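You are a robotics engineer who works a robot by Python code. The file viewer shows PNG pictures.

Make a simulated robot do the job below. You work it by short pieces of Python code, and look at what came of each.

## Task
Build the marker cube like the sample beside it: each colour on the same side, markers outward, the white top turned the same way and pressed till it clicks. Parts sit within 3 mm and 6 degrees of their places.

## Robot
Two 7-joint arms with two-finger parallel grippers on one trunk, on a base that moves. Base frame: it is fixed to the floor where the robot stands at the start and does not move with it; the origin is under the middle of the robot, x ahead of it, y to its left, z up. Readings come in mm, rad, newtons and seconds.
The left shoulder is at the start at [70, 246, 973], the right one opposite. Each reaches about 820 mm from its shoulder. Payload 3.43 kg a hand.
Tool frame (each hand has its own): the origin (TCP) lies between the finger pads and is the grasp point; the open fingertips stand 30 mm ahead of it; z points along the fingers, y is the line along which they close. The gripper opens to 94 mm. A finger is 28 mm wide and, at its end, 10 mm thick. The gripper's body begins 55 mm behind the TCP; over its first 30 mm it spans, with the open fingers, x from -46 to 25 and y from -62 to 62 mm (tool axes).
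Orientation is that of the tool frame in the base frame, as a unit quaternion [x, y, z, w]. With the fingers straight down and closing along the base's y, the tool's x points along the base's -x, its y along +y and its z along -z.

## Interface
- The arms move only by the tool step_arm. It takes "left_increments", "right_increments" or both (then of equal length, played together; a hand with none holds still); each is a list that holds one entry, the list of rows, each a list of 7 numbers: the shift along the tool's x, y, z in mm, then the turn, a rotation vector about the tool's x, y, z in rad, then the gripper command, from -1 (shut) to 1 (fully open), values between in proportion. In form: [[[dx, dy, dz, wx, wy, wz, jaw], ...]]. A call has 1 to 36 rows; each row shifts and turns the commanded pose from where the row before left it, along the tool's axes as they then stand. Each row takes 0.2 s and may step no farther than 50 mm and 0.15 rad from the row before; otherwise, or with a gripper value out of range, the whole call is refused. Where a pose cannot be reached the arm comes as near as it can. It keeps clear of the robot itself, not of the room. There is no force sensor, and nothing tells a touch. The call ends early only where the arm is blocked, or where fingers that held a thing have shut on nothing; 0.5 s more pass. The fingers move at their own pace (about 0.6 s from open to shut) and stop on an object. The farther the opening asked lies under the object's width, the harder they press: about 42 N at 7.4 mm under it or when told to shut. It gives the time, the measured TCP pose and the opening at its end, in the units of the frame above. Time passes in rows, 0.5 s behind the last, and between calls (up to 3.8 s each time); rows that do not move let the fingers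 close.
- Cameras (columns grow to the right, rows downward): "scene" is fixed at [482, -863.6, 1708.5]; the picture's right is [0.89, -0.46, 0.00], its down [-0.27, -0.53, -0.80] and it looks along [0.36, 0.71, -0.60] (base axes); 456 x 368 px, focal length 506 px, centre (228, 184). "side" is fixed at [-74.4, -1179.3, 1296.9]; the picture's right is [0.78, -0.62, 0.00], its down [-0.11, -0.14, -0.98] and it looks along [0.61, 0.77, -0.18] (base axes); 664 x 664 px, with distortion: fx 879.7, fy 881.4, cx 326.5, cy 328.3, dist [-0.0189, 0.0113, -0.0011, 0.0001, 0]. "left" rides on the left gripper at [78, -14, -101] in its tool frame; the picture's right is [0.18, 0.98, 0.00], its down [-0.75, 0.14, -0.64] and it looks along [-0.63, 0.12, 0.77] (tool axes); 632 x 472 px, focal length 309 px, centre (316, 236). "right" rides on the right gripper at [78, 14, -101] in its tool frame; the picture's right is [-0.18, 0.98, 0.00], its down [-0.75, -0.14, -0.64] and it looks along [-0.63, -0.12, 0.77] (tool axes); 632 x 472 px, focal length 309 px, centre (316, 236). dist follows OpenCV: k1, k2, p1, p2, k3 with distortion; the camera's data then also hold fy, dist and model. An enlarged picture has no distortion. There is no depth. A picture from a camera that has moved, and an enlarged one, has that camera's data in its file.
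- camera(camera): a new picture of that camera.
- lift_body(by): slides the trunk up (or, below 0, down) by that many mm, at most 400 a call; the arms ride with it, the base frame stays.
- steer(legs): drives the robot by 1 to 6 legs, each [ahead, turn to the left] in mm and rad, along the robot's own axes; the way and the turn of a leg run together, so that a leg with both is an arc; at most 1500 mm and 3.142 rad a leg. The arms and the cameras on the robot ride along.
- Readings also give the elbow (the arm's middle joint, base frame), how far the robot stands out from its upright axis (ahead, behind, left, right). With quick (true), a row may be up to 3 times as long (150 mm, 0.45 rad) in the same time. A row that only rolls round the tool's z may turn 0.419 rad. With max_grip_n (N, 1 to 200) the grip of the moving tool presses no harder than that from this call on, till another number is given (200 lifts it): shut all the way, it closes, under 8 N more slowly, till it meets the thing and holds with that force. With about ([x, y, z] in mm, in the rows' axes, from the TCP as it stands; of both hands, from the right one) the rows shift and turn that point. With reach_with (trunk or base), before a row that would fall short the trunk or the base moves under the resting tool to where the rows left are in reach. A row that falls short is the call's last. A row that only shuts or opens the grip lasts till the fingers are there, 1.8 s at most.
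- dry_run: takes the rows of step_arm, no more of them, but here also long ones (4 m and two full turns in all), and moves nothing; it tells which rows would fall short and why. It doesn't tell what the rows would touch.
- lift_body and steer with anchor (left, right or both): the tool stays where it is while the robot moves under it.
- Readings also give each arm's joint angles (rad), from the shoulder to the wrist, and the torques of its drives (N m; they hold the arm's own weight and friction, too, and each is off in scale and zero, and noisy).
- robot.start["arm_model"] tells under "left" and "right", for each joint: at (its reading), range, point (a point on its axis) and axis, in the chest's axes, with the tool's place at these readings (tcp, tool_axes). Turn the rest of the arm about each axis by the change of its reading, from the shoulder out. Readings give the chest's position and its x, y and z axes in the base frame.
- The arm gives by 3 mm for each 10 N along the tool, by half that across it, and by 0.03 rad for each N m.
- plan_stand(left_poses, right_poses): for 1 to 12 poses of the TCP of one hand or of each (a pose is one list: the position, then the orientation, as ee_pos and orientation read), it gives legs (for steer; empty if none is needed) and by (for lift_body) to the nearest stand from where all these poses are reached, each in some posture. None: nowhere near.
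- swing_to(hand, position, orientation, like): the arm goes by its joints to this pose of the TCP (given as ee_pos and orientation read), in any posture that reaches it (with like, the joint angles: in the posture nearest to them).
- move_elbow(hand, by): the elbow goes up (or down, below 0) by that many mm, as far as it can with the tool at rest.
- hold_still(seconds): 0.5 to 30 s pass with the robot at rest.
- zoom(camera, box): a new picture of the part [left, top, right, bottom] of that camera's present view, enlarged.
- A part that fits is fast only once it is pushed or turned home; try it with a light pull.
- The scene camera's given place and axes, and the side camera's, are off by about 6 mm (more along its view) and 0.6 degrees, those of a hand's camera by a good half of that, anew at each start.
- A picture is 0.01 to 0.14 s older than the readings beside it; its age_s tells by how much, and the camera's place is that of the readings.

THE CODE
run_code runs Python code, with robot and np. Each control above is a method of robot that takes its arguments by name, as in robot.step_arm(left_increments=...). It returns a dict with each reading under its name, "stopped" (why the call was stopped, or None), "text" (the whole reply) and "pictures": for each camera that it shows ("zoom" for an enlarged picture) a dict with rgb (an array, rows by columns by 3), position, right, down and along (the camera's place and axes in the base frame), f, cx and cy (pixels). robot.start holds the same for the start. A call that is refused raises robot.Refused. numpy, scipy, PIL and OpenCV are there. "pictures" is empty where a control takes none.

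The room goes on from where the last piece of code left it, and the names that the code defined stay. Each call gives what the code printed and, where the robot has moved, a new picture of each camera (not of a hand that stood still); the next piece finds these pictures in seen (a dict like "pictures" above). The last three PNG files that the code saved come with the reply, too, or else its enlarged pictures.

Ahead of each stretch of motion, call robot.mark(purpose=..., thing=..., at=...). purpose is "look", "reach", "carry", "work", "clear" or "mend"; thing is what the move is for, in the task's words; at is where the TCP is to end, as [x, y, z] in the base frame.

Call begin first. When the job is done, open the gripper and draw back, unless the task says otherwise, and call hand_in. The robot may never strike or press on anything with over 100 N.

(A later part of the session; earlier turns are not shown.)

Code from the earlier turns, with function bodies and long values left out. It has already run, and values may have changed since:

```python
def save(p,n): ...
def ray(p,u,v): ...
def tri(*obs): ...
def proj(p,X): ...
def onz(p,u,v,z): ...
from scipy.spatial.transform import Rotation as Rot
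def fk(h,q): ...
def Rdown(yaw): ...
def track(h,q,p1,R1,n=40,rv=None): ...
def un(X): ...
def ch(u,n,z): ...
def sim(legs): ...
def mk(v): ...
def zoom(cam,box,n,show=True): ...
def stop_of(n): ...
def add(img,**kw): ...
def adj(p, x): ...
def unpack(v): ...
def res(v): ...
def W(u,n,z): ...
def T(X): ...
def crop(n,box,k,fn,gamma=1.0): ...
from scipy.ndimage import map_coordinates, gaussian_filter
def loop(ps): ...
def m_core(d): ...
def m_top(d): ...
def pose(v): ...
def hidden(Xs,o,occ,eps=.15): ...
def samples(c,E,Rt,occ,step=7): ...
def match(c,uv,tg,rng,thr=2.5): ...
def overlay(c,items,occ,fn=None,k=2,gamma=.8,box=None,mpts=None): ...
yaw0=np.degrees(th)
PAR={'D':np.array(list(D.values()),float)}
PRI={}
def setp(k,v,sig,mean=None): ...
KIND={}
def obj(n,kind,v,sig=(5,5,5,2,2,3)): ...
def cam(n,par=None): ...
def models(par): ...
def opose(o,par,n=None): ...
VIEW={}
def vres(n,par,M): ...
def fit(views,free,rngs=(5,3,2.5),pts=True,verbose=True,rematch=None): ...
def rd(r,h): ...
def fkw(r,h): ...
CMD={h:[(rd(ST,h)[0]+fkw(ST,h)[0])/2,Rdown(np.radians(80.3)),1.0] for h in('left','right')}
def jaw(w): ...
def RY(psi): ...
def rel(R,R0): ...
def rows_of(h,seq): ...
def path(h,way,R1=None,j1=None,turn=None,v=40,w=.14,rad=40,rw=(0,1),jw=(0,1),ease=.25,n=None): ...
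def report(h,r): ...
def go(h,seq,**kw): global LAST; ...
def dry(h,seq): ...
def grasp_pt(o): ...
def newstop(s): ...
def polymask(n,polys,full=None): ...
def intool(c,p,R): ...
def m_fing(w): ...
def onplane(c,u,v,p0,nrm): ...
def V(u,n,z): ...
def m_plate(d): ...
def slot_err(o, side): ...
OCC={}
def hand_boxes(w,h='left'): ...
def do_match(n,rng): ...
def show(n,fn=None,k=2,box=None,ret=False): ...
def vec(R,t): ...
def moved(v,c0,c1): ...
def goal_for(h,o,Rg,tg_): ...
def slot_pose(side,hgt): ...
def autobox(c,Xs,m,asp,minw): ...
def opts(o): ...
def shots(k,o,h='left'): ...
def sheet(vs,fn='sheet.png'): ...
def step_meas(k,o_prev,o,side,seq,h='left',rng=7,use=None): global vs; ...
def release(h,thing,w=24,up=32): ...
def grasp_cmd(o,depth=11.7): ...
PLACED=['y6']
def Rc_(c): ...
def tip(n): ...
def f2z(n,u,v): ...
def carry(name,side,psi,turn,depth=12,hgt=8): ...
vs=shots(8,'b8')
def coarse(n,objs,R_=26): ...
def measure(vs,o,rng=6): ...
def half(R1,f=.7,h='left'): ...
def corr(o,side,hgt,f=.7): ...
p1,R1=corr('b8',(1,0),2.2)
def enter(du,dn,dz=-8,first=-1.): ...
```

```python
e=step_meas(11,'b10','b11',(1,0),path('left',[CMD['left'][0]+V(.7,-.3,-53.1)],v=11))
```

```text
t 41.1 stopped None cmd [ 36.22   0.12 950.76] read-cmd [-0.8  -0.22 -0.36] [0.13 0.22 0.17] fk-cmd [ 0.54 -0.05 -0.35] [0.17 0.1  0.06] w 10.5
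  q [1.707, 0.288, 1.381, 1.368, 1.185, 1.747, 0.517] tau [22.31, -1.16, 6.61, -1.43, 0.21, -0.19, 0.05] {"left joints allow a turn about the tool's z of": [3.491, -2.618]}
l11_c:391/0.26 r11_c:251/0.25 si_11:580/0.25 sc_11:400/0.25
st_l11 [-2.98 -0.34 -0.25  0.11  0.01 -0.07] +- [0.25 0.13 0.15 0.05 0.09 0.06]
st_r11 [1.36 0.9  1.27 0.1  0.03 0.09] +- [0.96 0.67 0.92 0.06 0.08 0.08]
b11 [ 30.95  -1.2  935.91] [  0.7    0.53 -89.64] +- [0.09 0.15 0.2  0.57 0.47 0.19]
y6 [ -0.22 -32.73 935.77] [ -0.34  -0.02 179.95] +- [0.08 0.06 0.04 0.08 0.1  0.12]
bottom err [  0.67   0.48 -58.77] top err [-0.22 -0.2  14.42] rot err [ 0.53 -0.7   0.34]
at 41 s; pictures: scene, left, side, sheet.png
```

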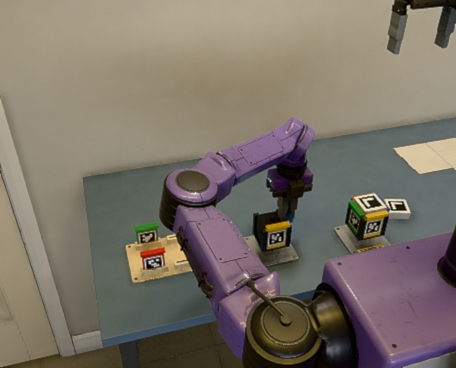

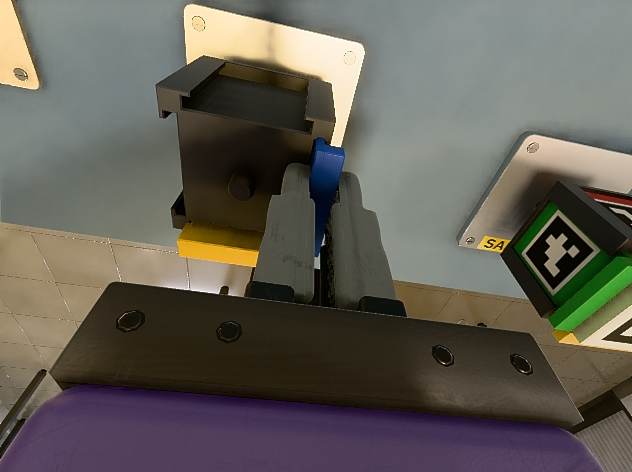

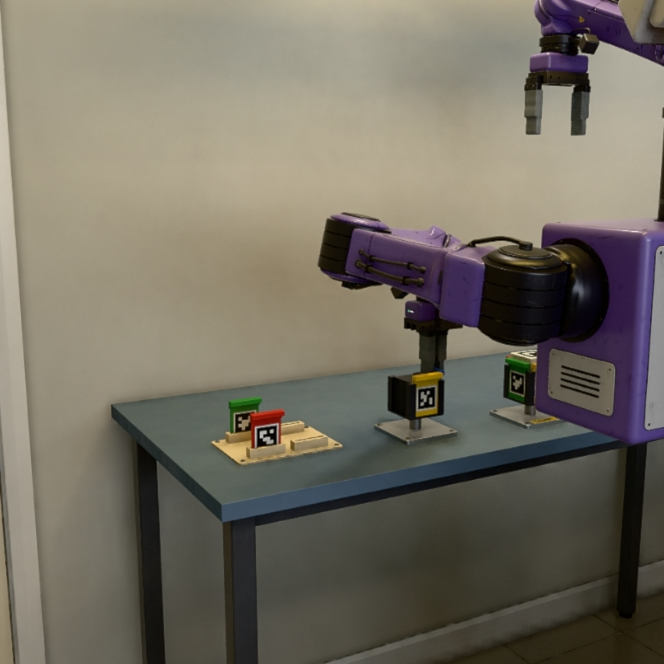

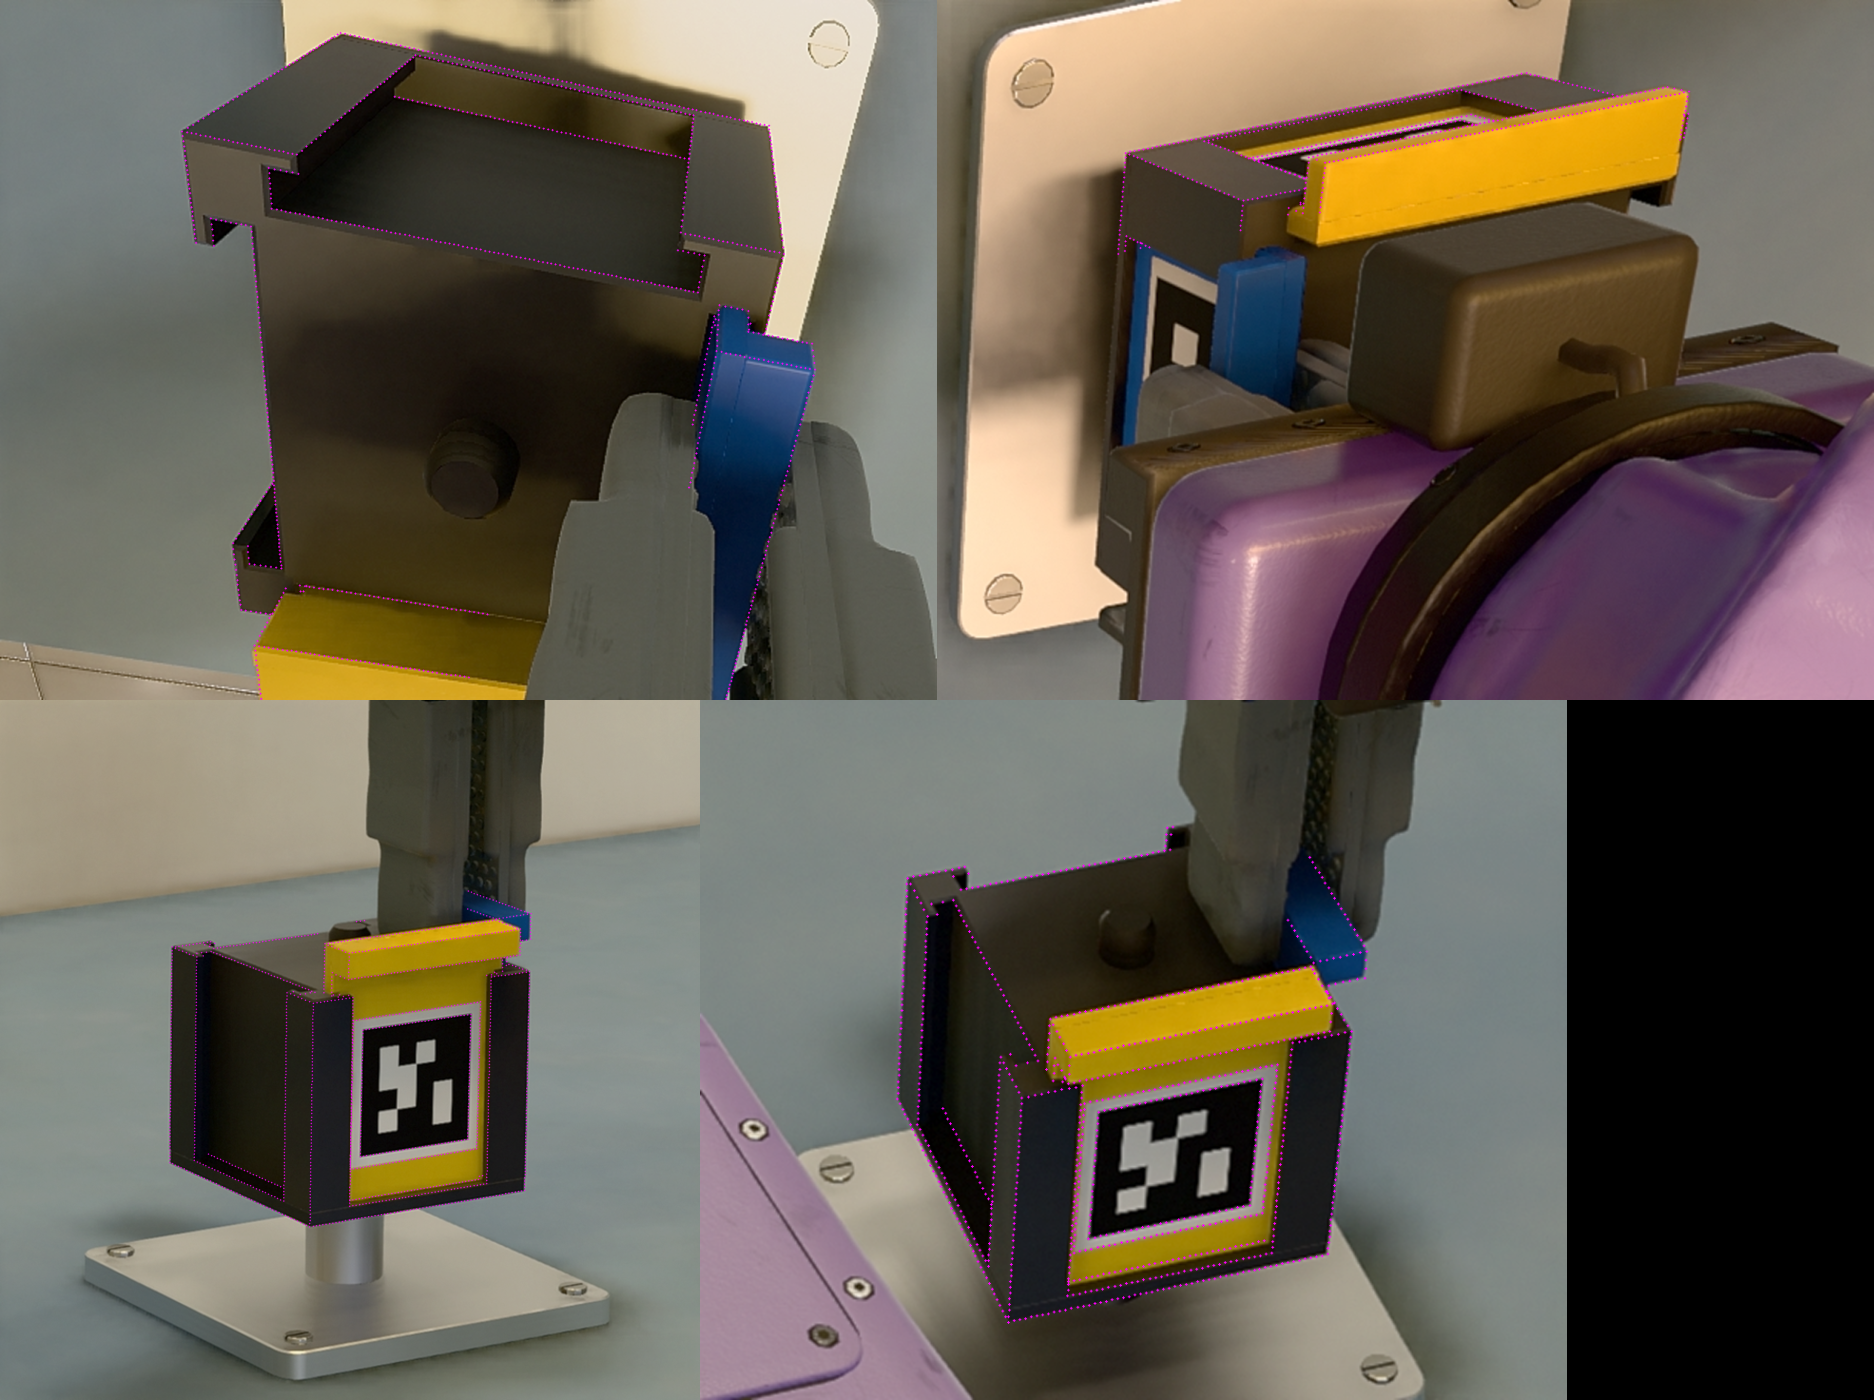

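```python
print(tip('l11_c')-T(CMD['left'][0]))
release('left','blue plate');obj('b11','plate',vec(*slot_pose((1,0),-58.9)),(1,1,1,.3,.3,.3));PLACED=['y6','b11']
OFF=V(.2,-.8,-29.5)
g=grasp_cmd('red',11.3);p0=CMD['left'][0];robot.mark(purpose='reach',thing='red plate',at=g.tolist())
seq=path('left',[np.r_[g[:2],p0[2]+4],g],RY(90),jaw(28),turn=-90,v=34,rad=40,ease=.3,rw=(0,.88))
seq.append((g,seq[-1][1],jaw(28)));seq.append((g,seq[-1][1],-1.))
r=go('left',seq)
newstop('l12');PRI['st_l12']=(np.zeros(6),np.array([2,2,2,.15,.15,.15]))
zoom('side',[212,358,322,468],'si_12')
```

```text
[ -1.2   -0.16 -28.14]
t 42.7 stopped None cmd [ 36.22   0.12 982.76] read-cmd [-0.13  0.61 -1.26] [0.05 0.13 0.17] fk-cmd [-0.46 -0.9  -1.05] [-0.08  0.13  0.1 ] w 23.8
  q [1.765, 0.288, 1.393, 1.365, 1.21, 1.805, 0.485] tau [24.5, -0.06, 7.31, -2.37, 0.05, 0.0, -0.06] {"left joints allow a turn about the tool's z of": [3.491, -2.618]}
t 47.0 stopped None cmd [-290.09    0.17  918.31] read-cmd [-1.7   0.36 -2.41] [-0.02  0.23 -0.22] fk-cmd [-2.67 -0.16 -2.96] [-0.13  0.22 -0.18] w 10.7
  q [1.855, 1.007, 1.087, 1.539, 1.255, 1.6, -1.583] tau [20.12, -3.91, 7.43, -2.35, 0.07, -0.17, -0.05] {"left joints allow a turn about the tool's z of": [1.396, -4.712]}
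at 47 s; pictures: scene, left, side, si_12.png
```

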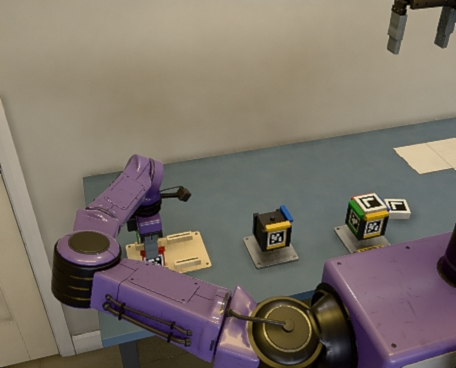

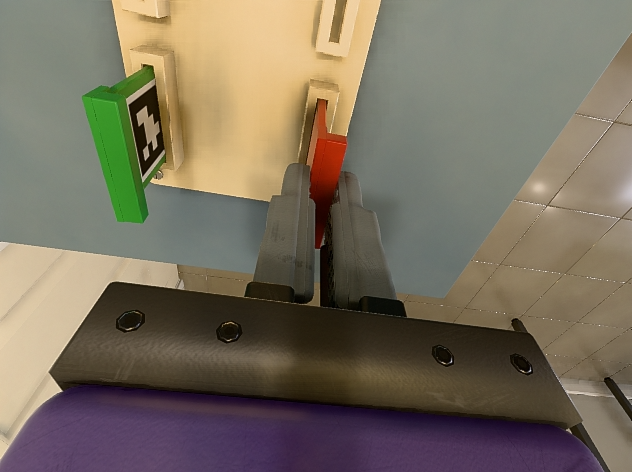

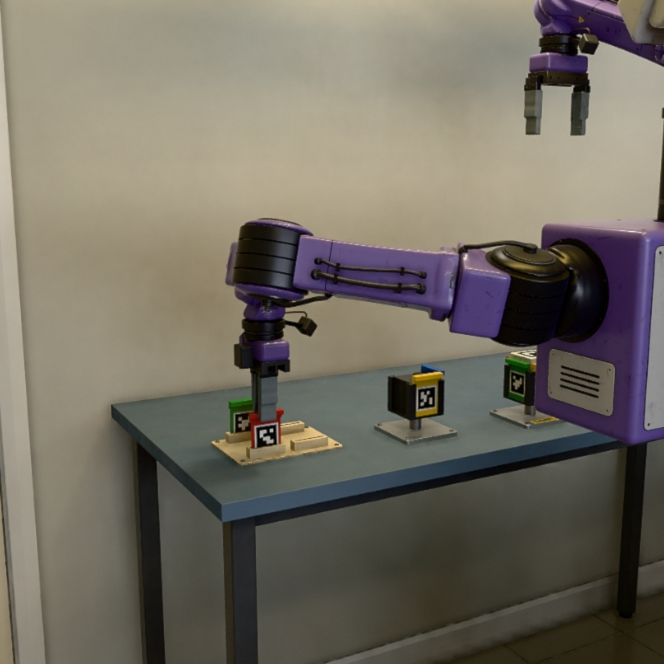

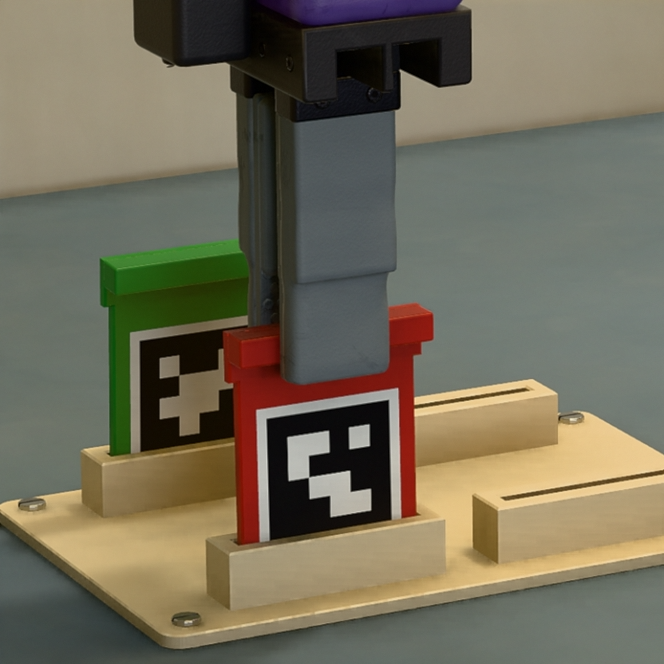

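```python
zoom('left',[70,30,390,260],'l12_r',False);zoom('left',[260,70,400,200],'l12_p',False)
obj('r12','plate',np.r_[PAR['red'][:3]+V(-.7,2.2,0),0,0,yaw0+180])
VIEW['l12_r']=['green'];VIEW['l12_p']=['r12'];VIEW['si_12']=['r12','green']
hold=(pose(np.r_[PAR['red'][:3],0,0,yaw0]),np.array([[(-32,-7,-80),(32,9,-57)]],float))
for n in['l12_r','l12_p','si_12']:OCC[n]=[((CMD['left'][1],CMD['left'][0]+V(-2,0,-2)),hand_boxes(11.7)[[0,3,4,5,6]]),hold]
coarse('l12_r',['green']);fit(['l12_r'],['st_l12'],rngs=(6,3),verbose=False);VIEW['l12_r']=['green','r12']
fit(['l12_r','si_12'],['r12'],rngs=(9,6,4),verbose=False);fit(['l12_r','l12_p','si_12'],['r12','st_l12'],rngs=(3,2.5))
print(tip('l12_r'));sheet(['l12_p','si_12'])
```

```text
l12_r:286/0.48 l12_p:95/0.46 si_12:350/0.26
r12 [-289.22    5.08  900.49] [  0.94  -0.01 180.08] +- [0.13 0.18 0.09 0.13 0.13 0.14]
st_l12 [ 0.92 -0.97  0.18  0.02 -0.06 -0.14] +- [0.32 0.32 0.22 0.09 0.09 0.09]
[-292.46    0.79  888.49]
at 47 s; pictures: sheet.png
```

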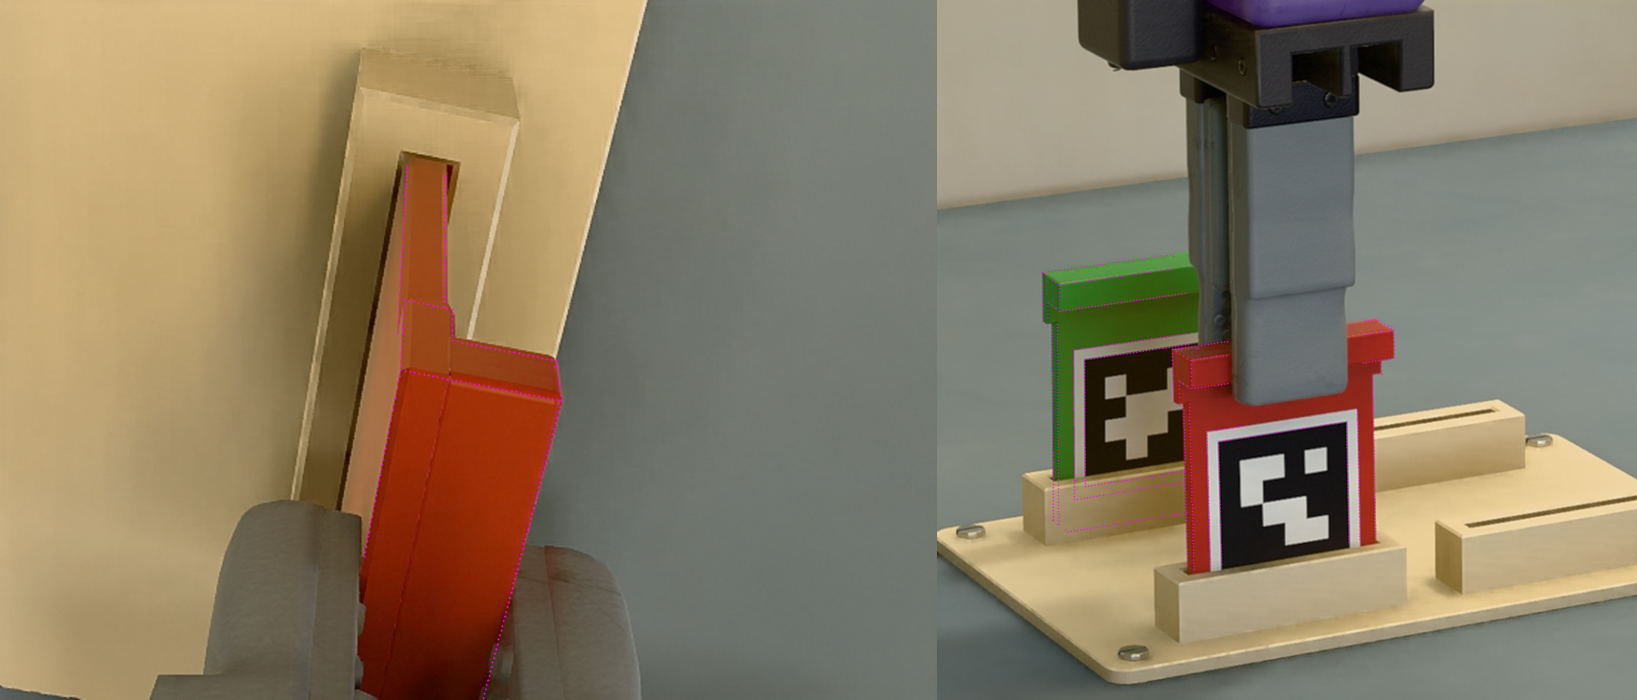

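```python
OFF=V(-.7,.3,-28)
def carry(name,side,psi,turn,depth=12,hgt=4,xo=0):
    p0=CMD['left'][0];Rs,ts=slot_pose(side,hgt);tg=ts+Rs@[0,4,-depth]-OFF-RY(psi)@[xo,0,0]
    robot.mark(purpose='carry',thing=name+' plate',at=(tg-[0,0,58.7+hgt]).tolist())
    seq=path('left',[np.r_[p0[:2],tg[2]+42],tg+[0,0,42],tg],RY(psi),turn=turn,v=34,w=.147,rad=60,rw=(.1,.92),ease=.15 if abs(turn)>100 else .25);dry('left',seq)
    go('left',seq);return vec(Rs,ts)
v=carry('red',(0,1),270,180,xo=3.2,hgt=5)
obj('r13','plate',v,(3,3,3,.7,.7,.7));vs=shots(13,'r13');measure(vs,'r13');slot_err('r13',(0,1));sheet(vs)
```

```text
30 every row is in reach
t 53.4 stopped None cmd [   3.67   34.1  1015.68] read-cmd [ 0.21 -1.64 -0.28] [ 0.11  0.01 -0.11] fk-cmd [-1.18 -0.66 -0.9 ] [ 0.07 -0.02 -0.04] w 10.7
  q [1.742, 0.314, 1.499, 1.239, 1.089, 1.96, 1.841] tau [24.65, 0.46, 7.06, -1.71, -0.1, -0.14, -0.02] {"left joints allow a turn about the tool's z of": [4.887, -1.222]}
l13_c:472/0.31 r13_c:612/0.39 si_13:736/0.25 sc_13:386/0.25
st_l13 [-1.19 -1.92  0.07  0.11  0.14 -0.08] +- [0.26 0.15 0.18 0.04 0.07 0.05]
st_r13 [0.68 0.28 0.87 0.16 0.1  0.06] +- [0.68 0.48 0.49 0.05 0.06 0.06]
r13 [ -0.58  28.85 998.5 ] [0.47 0.52 0.27] +- [0.09 0.1  0.12 0.11 0.11 0.15]
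b11 [ 31.37  -0.68 935.75] [  0.1    0.1  -90.03] +- [0.07 0.09 0.08 0.1  0.13 0.14]
bottom err [-1.02 -0.96  3.82] top err [-0.35 -1.56 77.01] rot err [0.47 0.53 0.26]
at 53 s; pictures: scene, left, side, sheet.png
```

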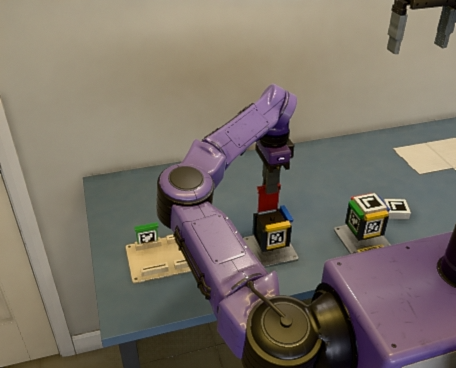

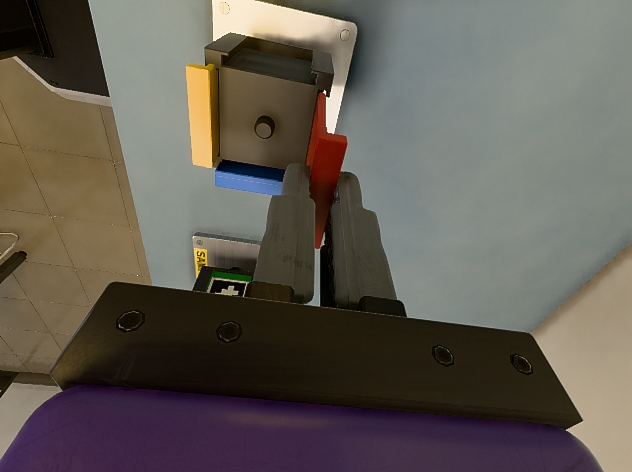

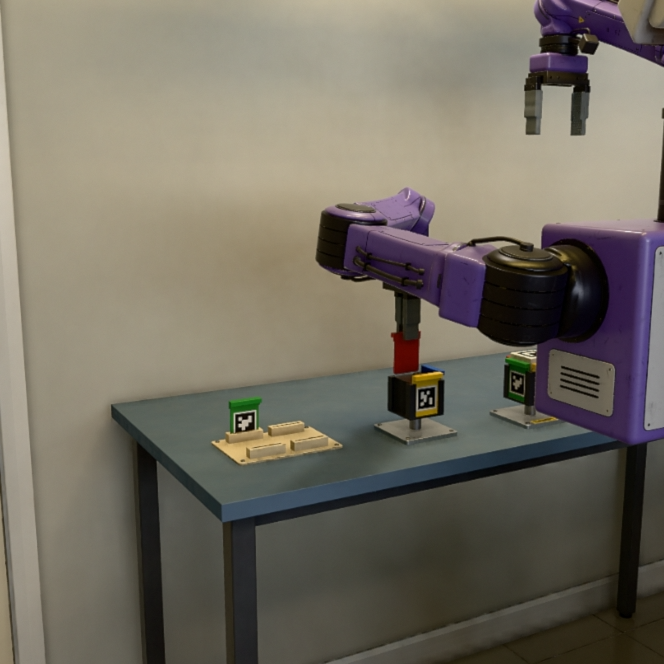

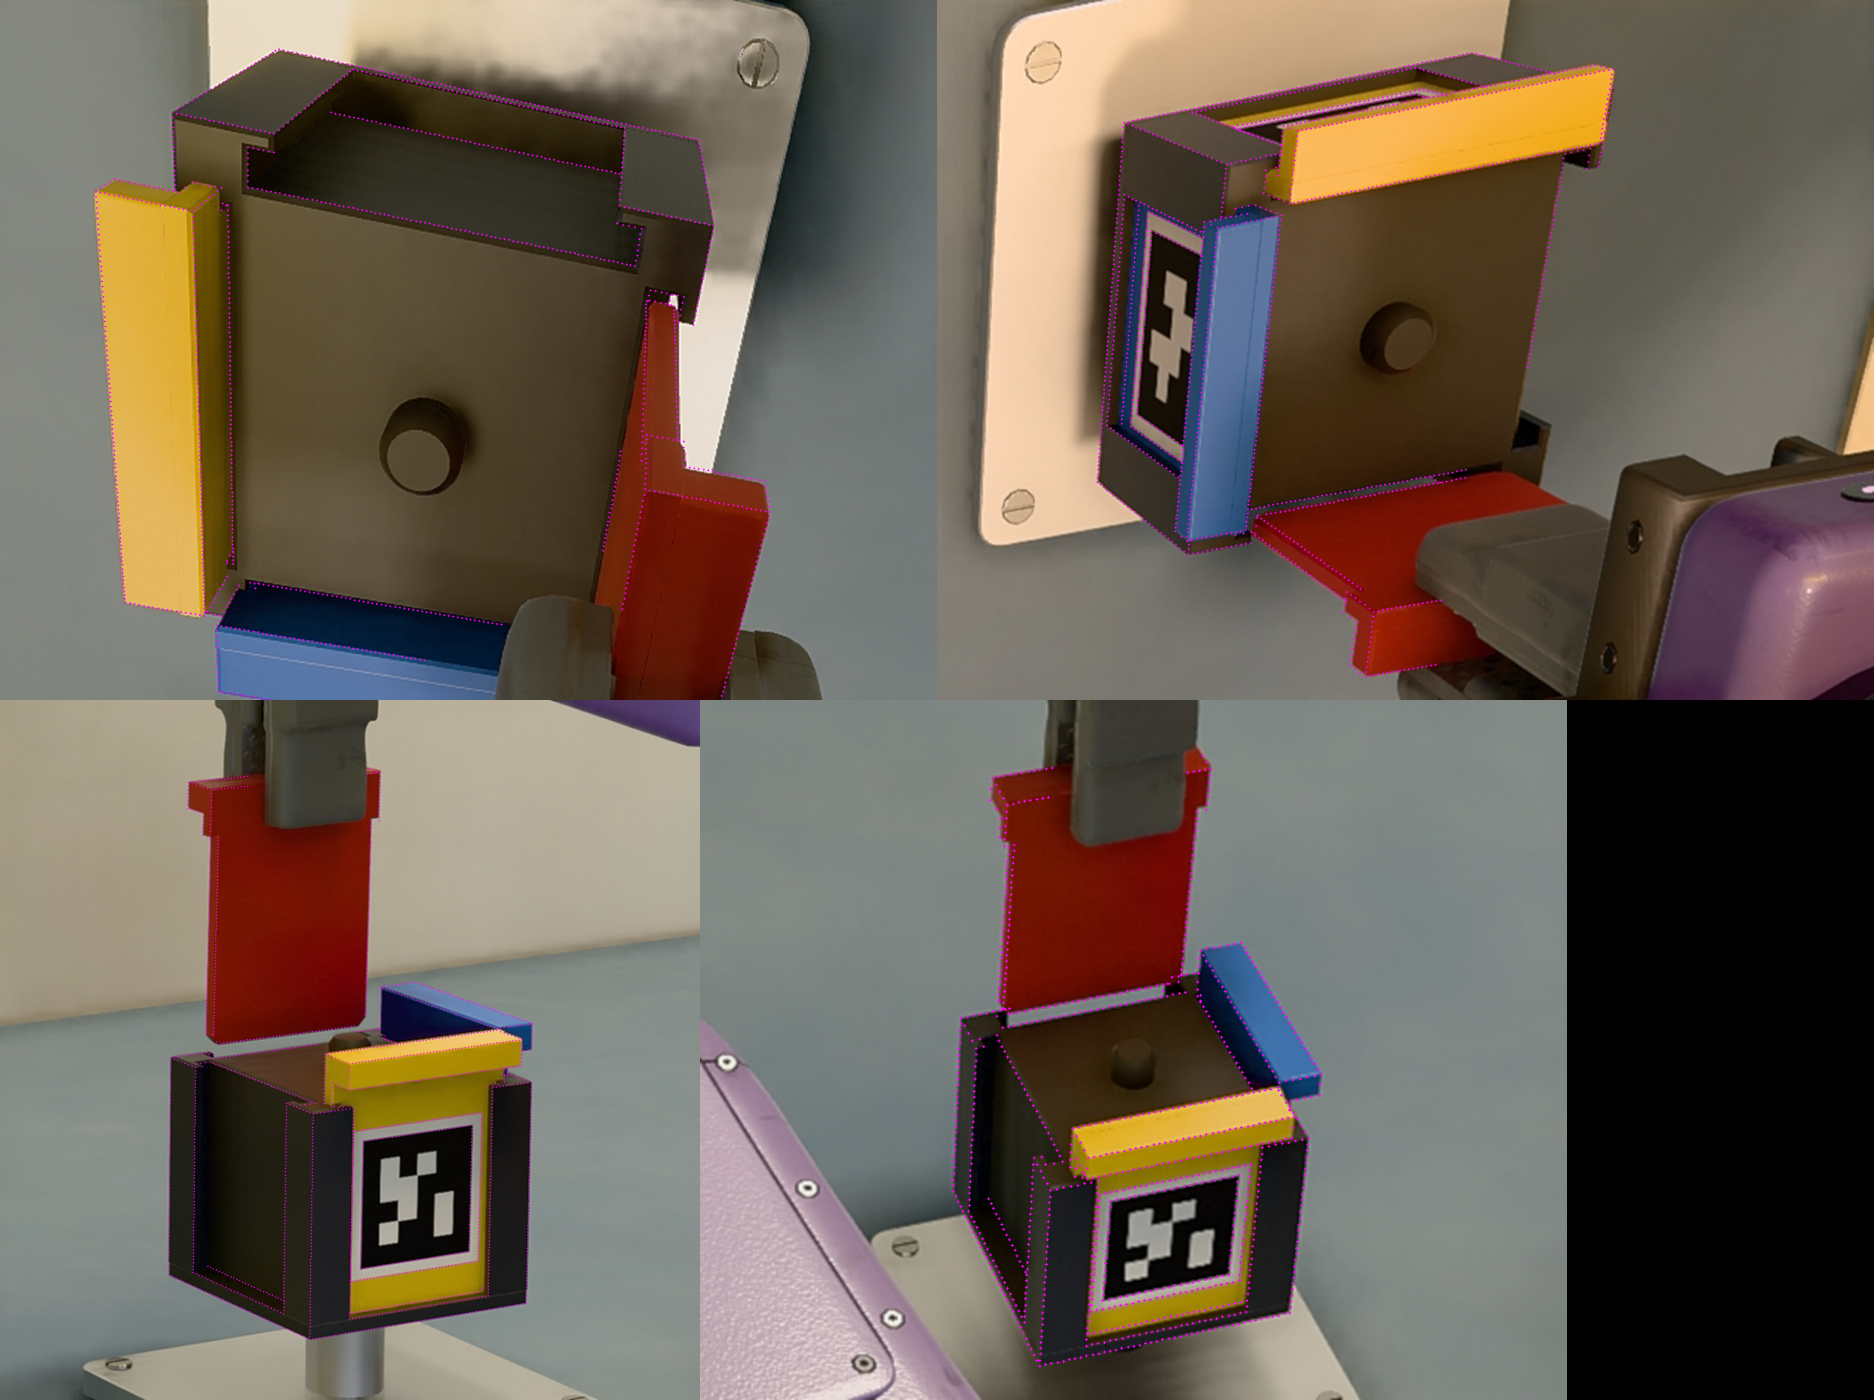

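```python
p1,R1=corr('r13',(0,1),2.2,f=.5);p1=p1+V(-.1,-.1,0)
e=step_meas(14,'r13','r14',(0,1),[(p1+[0,0,z],R1,-1.) for z in(0,-1.5,-4,-6.7)])
```

```text
t 54.7 stopped None cmd [   4.19   35.32 1007.37] read-cmd [-0.56 -0.36 -1.37] [-0.42 -0.14 -0.1 ] fk-cmd [-1.34 -0.53 -0.99] [-0.44 -0.14  0.05] w 10.7
  q [1.724, 0.309, 1.499, 1.223, 1.094, 1.951, 1.834] tau [24.87, -0.19, 6.94, -1.27, -0.32, -0.22, 0.01] {"left joints allow a turn about the tool's z of": [4.887, -1.222]}
l14_c:492/0.30 r14_c:616/0.47 si_14:710/0.25 sc_14:387/0.25
st_l14 [-1.43 -1.14 -0.36  0.15  0.   -0.03] +- [0.26 0.15 0.17 0.04 0.07 0.05]
st_r14 [0.17 0.65 0.45 0.16 0.1  0.07] +- [0.69 0.49 0.52 0.05 0.06 0.06]
r14 [ -0.83  30.36 990.82] [ 0.1  -0.03  0.32] +- [0.09 0.09 0.12 0.1  0.12 0.14]
b11 [ 31.35  -0.65 935.7 ] [  0.14   0.11 -90.03] +- [0.07 0.09 0.08 0.1  0.13 0.14]
bottom err [-0.56  0.09 -3.87] top err [-0.6  -0.04 69.33] rot err [ 0.1  -0.03  0.31]
at 55 s; pictures: scene, left, side, sheet.png
```

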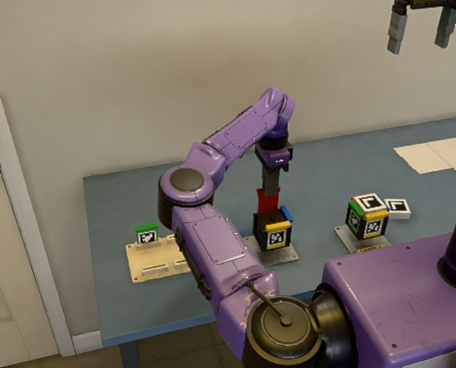

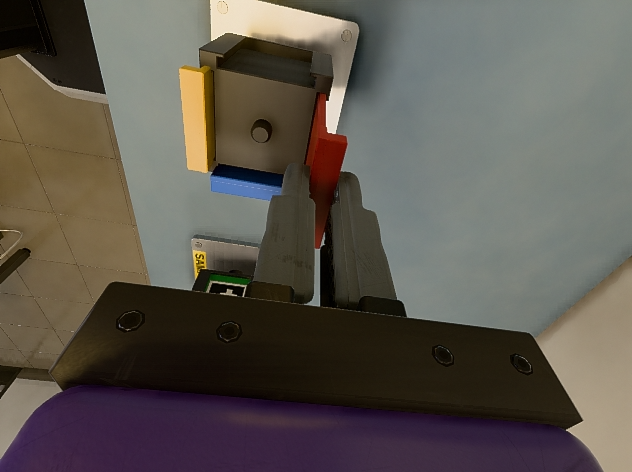

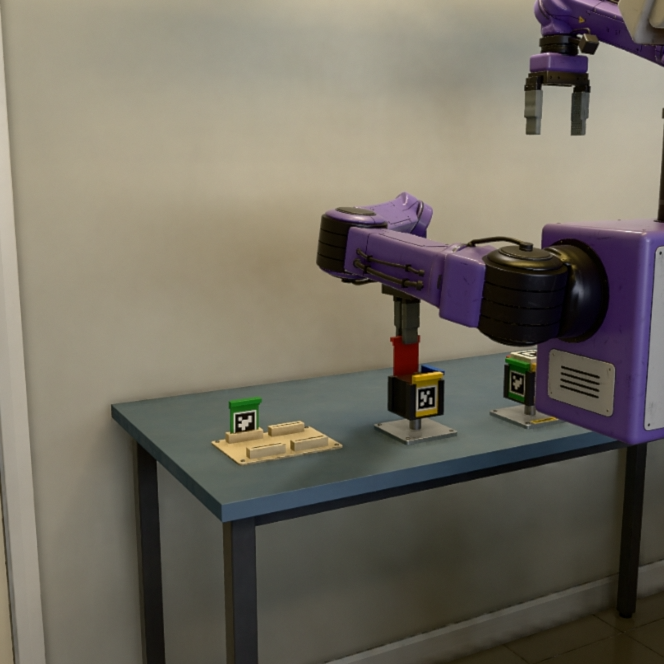

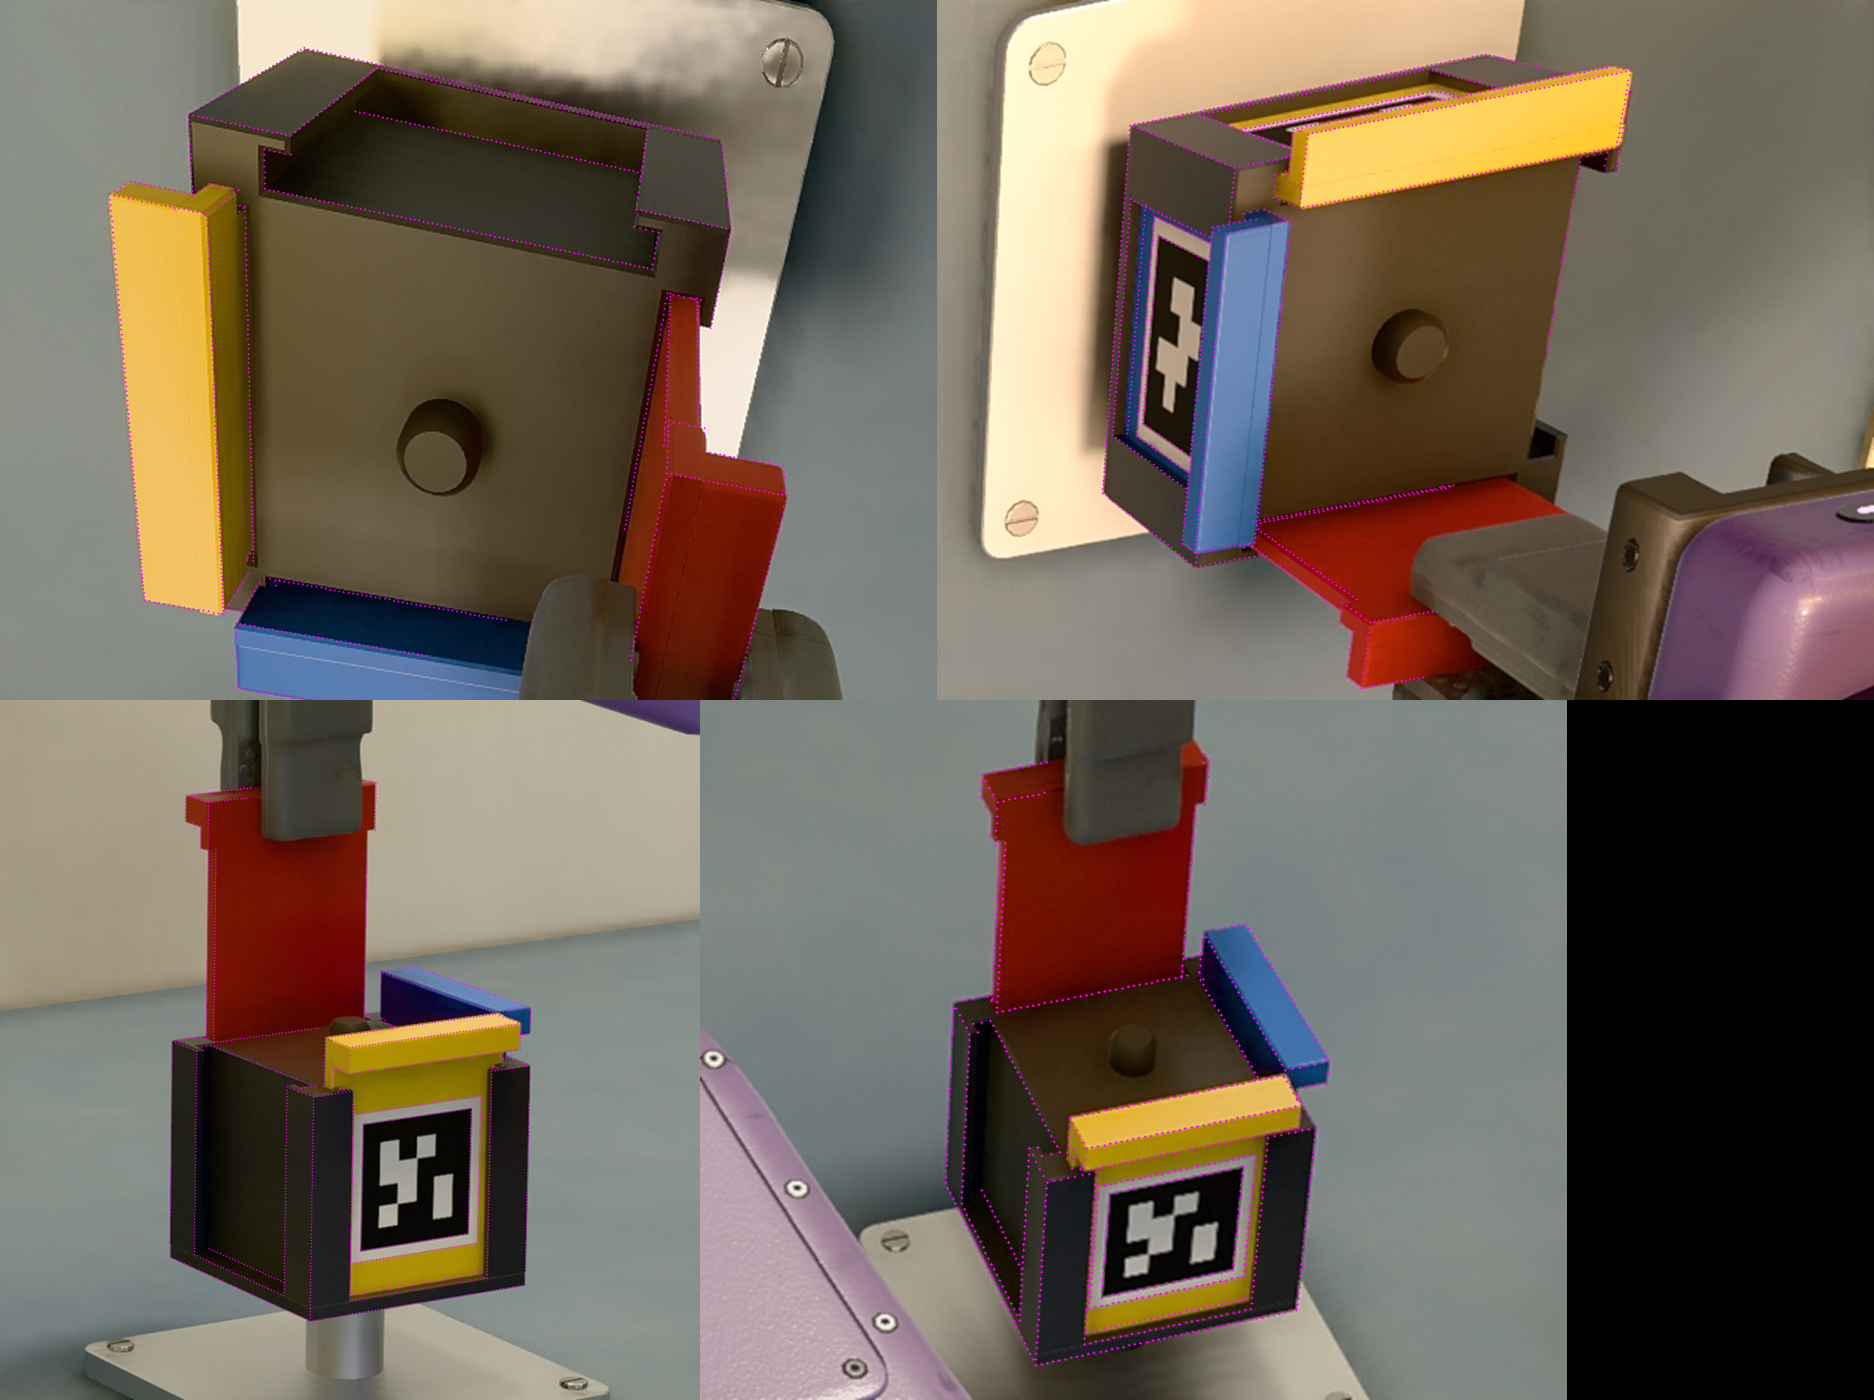

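```python
e=step_meas(15,'r14','r15',(0,1),path('left',[CMD['left'][0]+V(.4,0,-55.4)],v=11))
```

```text
t 56.5 stopped None cmd [  4.59  35.32 951.97] read-cmd [-1.24 -0.51  1.13] [-0.42 -0.14 -0.1 ] fk-cmd [-1.79 -0.29  0.03] [-0.32 -0.08  0.11] w 10.7
  q [1.625, 0.316, 1.489, 1.241, 1.066, 1.85, 1.895] tau [25.38, -0.23, 6.93, -1.26, -0.26, -0.08, -0.06] {"left joints allow a turn about the tool's z of": [4.887, -1.222]}
l15_c:484/0.28 r15_c:615/0.35 si_15:623/0.25 sc_15:433/0.25
st_l15 [-1.51 -1.79 -1.8   0.06  0.01  0.01] +- [0.23 0.12 0.12 0.04 0.08 0.05]
st_r15 [0.84 0.27 1.31 0.17 0.09 0.04] +- [0.67 0.45 0.47 0.04 0.05 0.06]
r15 [ -0.65  30.3  935.81] [0.03 0.09 0.07] +- [0.08 0.07 0.14 0.54 0.31 0.17]
b11 [ 31.34  -0.6  935.6 ] [  0.06   0.02 -89.85] +- [0.06 0.08 0.08 0.09 0.12 0.13]
bottom err [ -0.52  -0.06 -58.87] top err [-0.41 -0.1  14.33] rot err [0.03 0.09 0.05]
at 57 s; pictures: scene, left, side, sheet.png
```

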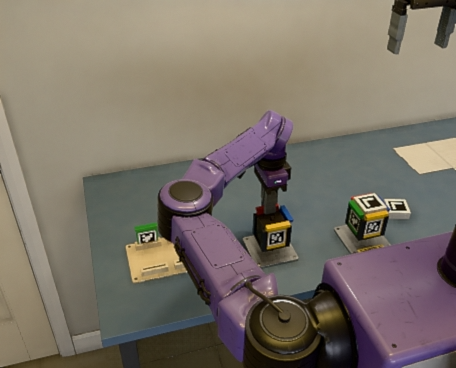

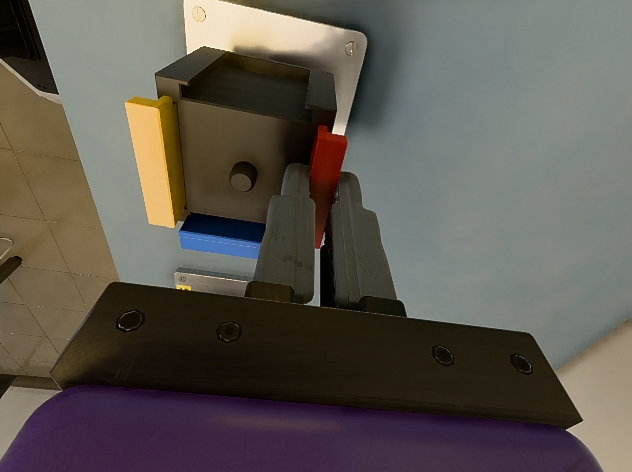

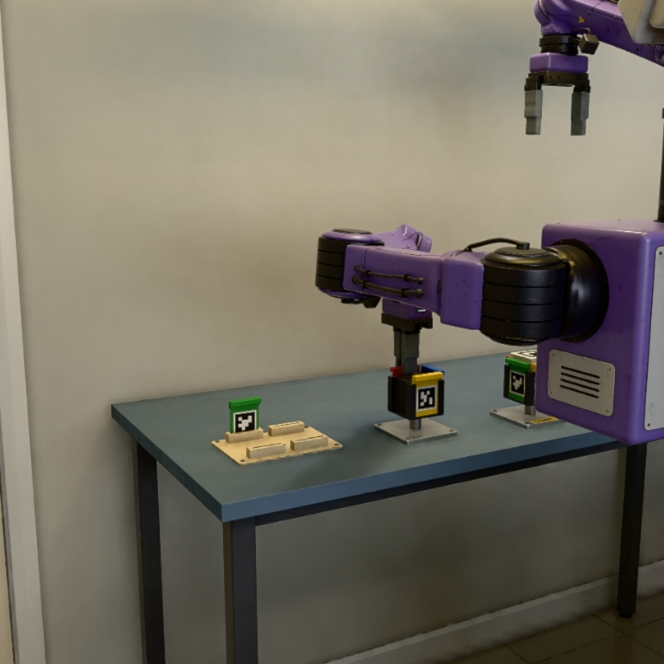

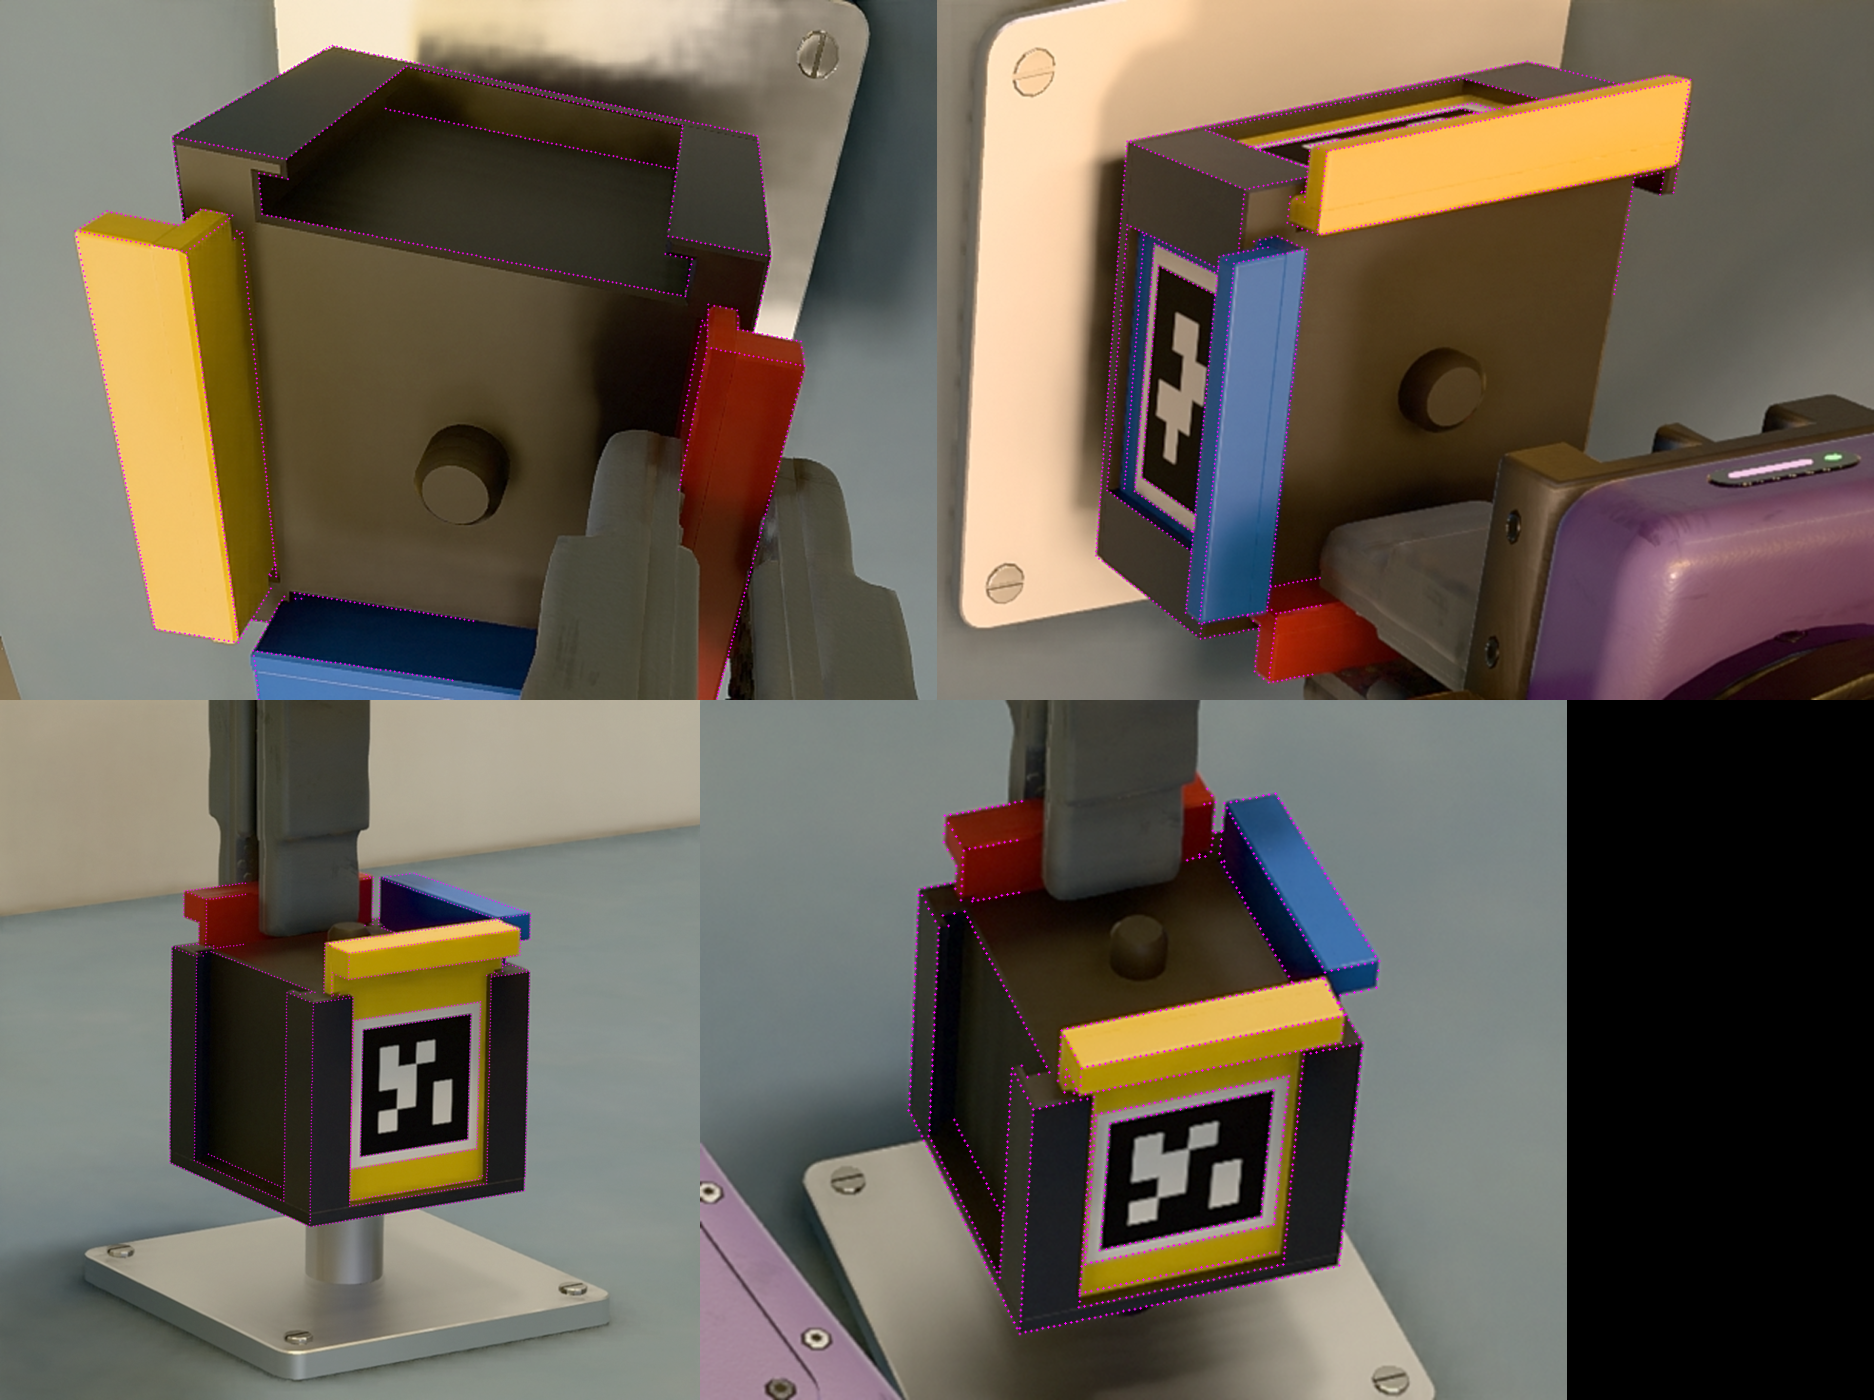

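```python
print(tip('l15_c')-T(CMD['left'][0]))
release('left','red plate');obj('r15','plate',vec(*slot_pose((0,1),-58.9)),(1,1,1,.3,.3,.3));PLACED=['y6','b11','r15']
OFF=V(-1.6,.2,-29)
g=grasp_cmd('green',11.4);p0=CMD['left'][0];robot.mark(purpose='reach',thing='green plate',at=g.tolist())
seq=path('left',[np.r_[g[:2],p0[2]+4],g],RY(270),jaw(28),v=34,rad=40,ease=.35)
seq.append((g,seq[-1][1],jaw(28)));seq.append((g,seq[-1][1],-1.));dry('left',seq)
r=go('left',seq)
newstop('l16');PRI['st_l16']=(np.zeros(6),np.array([2,2,2,.15,.15,.15]))
zoom('side',[190,345,300,455],'si_16',False);zoom('left',[240,50,400,200],'l16_p',False)
obj('g16','plate',np.r_[PAR['green'][:3]+V(0,2.7,0),0,0,yaw0+180])
VIEW['l16_p']=['g16'];VIEW['si_16']=['g16']
hold=(pose(np.r_[PAR['green'][:3],0,0,yaw0]),np.array([[(-32,-7,-80),(32,9,-57)]],float))
for n in['l16_p','si_16']:OCC[n]=[((CMD['left'][1],CMD['left'][0]+V(-1.5,0,-1)),hand_boxes(11.7)[[0,3,4,5,6]]),hold]
PRI['g16']=(PAR['g16'].copy(),np.array([.5,3,.3,2,.3,.5]))
fit(['si_16'],['g16'],rngs=(7,4,3),verbose=False);coarse('l16_p',['g16'],36);fit(['l16_p'],['st_l16'],rngs=(7,4),verbose=False);fit(['l16_p','si_16'],['g16','st_l16'],rngs=(3,2.5))
print(tip('l16_p'));sheet(['l16_p','si_16'])
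```

```text
[ -1.68  -0.9  -27.81]
t 58.3 stopped None cmd [  4.59  35.32 983.97] read-cmd [-0.95 -0.46  1.43] [-0.42 -0.14 -0.1 ] fk-cmd [-1.3   0.43  1.04] [-0.34 -0.16  0.15] w 23.9
  q [1.686, 0.311, 1.494, 1.23, 1.086, 1.908, 1.861] tau [25.17, 0.54, 6.88, -1.38, -0.04, -0.11, -0.06] {"left joints allow a turn about the tool's z of": [4.887, -1.222]}
16 every row is in reach
t 62.1 stopped None cmd [-288.33   89.2   917.41] read-cmd [-0.66  0.78  1.39] [ 0.02 -0.23  0.  ] fk-cmd [-1.79  0.87  1.47] [ 0.06 -0.19  0.1 ] w 10.7
  q [1.611, 0.714, 1.381, 1.0, 1.152, 1.742, 1.302] tau [24.81, -1.34, 5.93, -1.31, 0.05, -0.05, -0.06] {"left joints allow a turn about the tool's z of": [4.189, -1.745]}
l16_p:107/0.28 si_16:191/0.26
g16 [-290.05   94.29  899.78] [  0.51  -0.11 180.18] +- [0.35 0.54 0.19 0.18 0.14 0.2 ]
st_l16 [-1.05 -1.47 -0.27  0.05 -0.05 -0.  ] +- [0.65 0.43 0.74 0.14 0.14 0.14]
[-288.91   90.4   890.52]
at 62 s; pictures: scene, left, side, sheet.png
```

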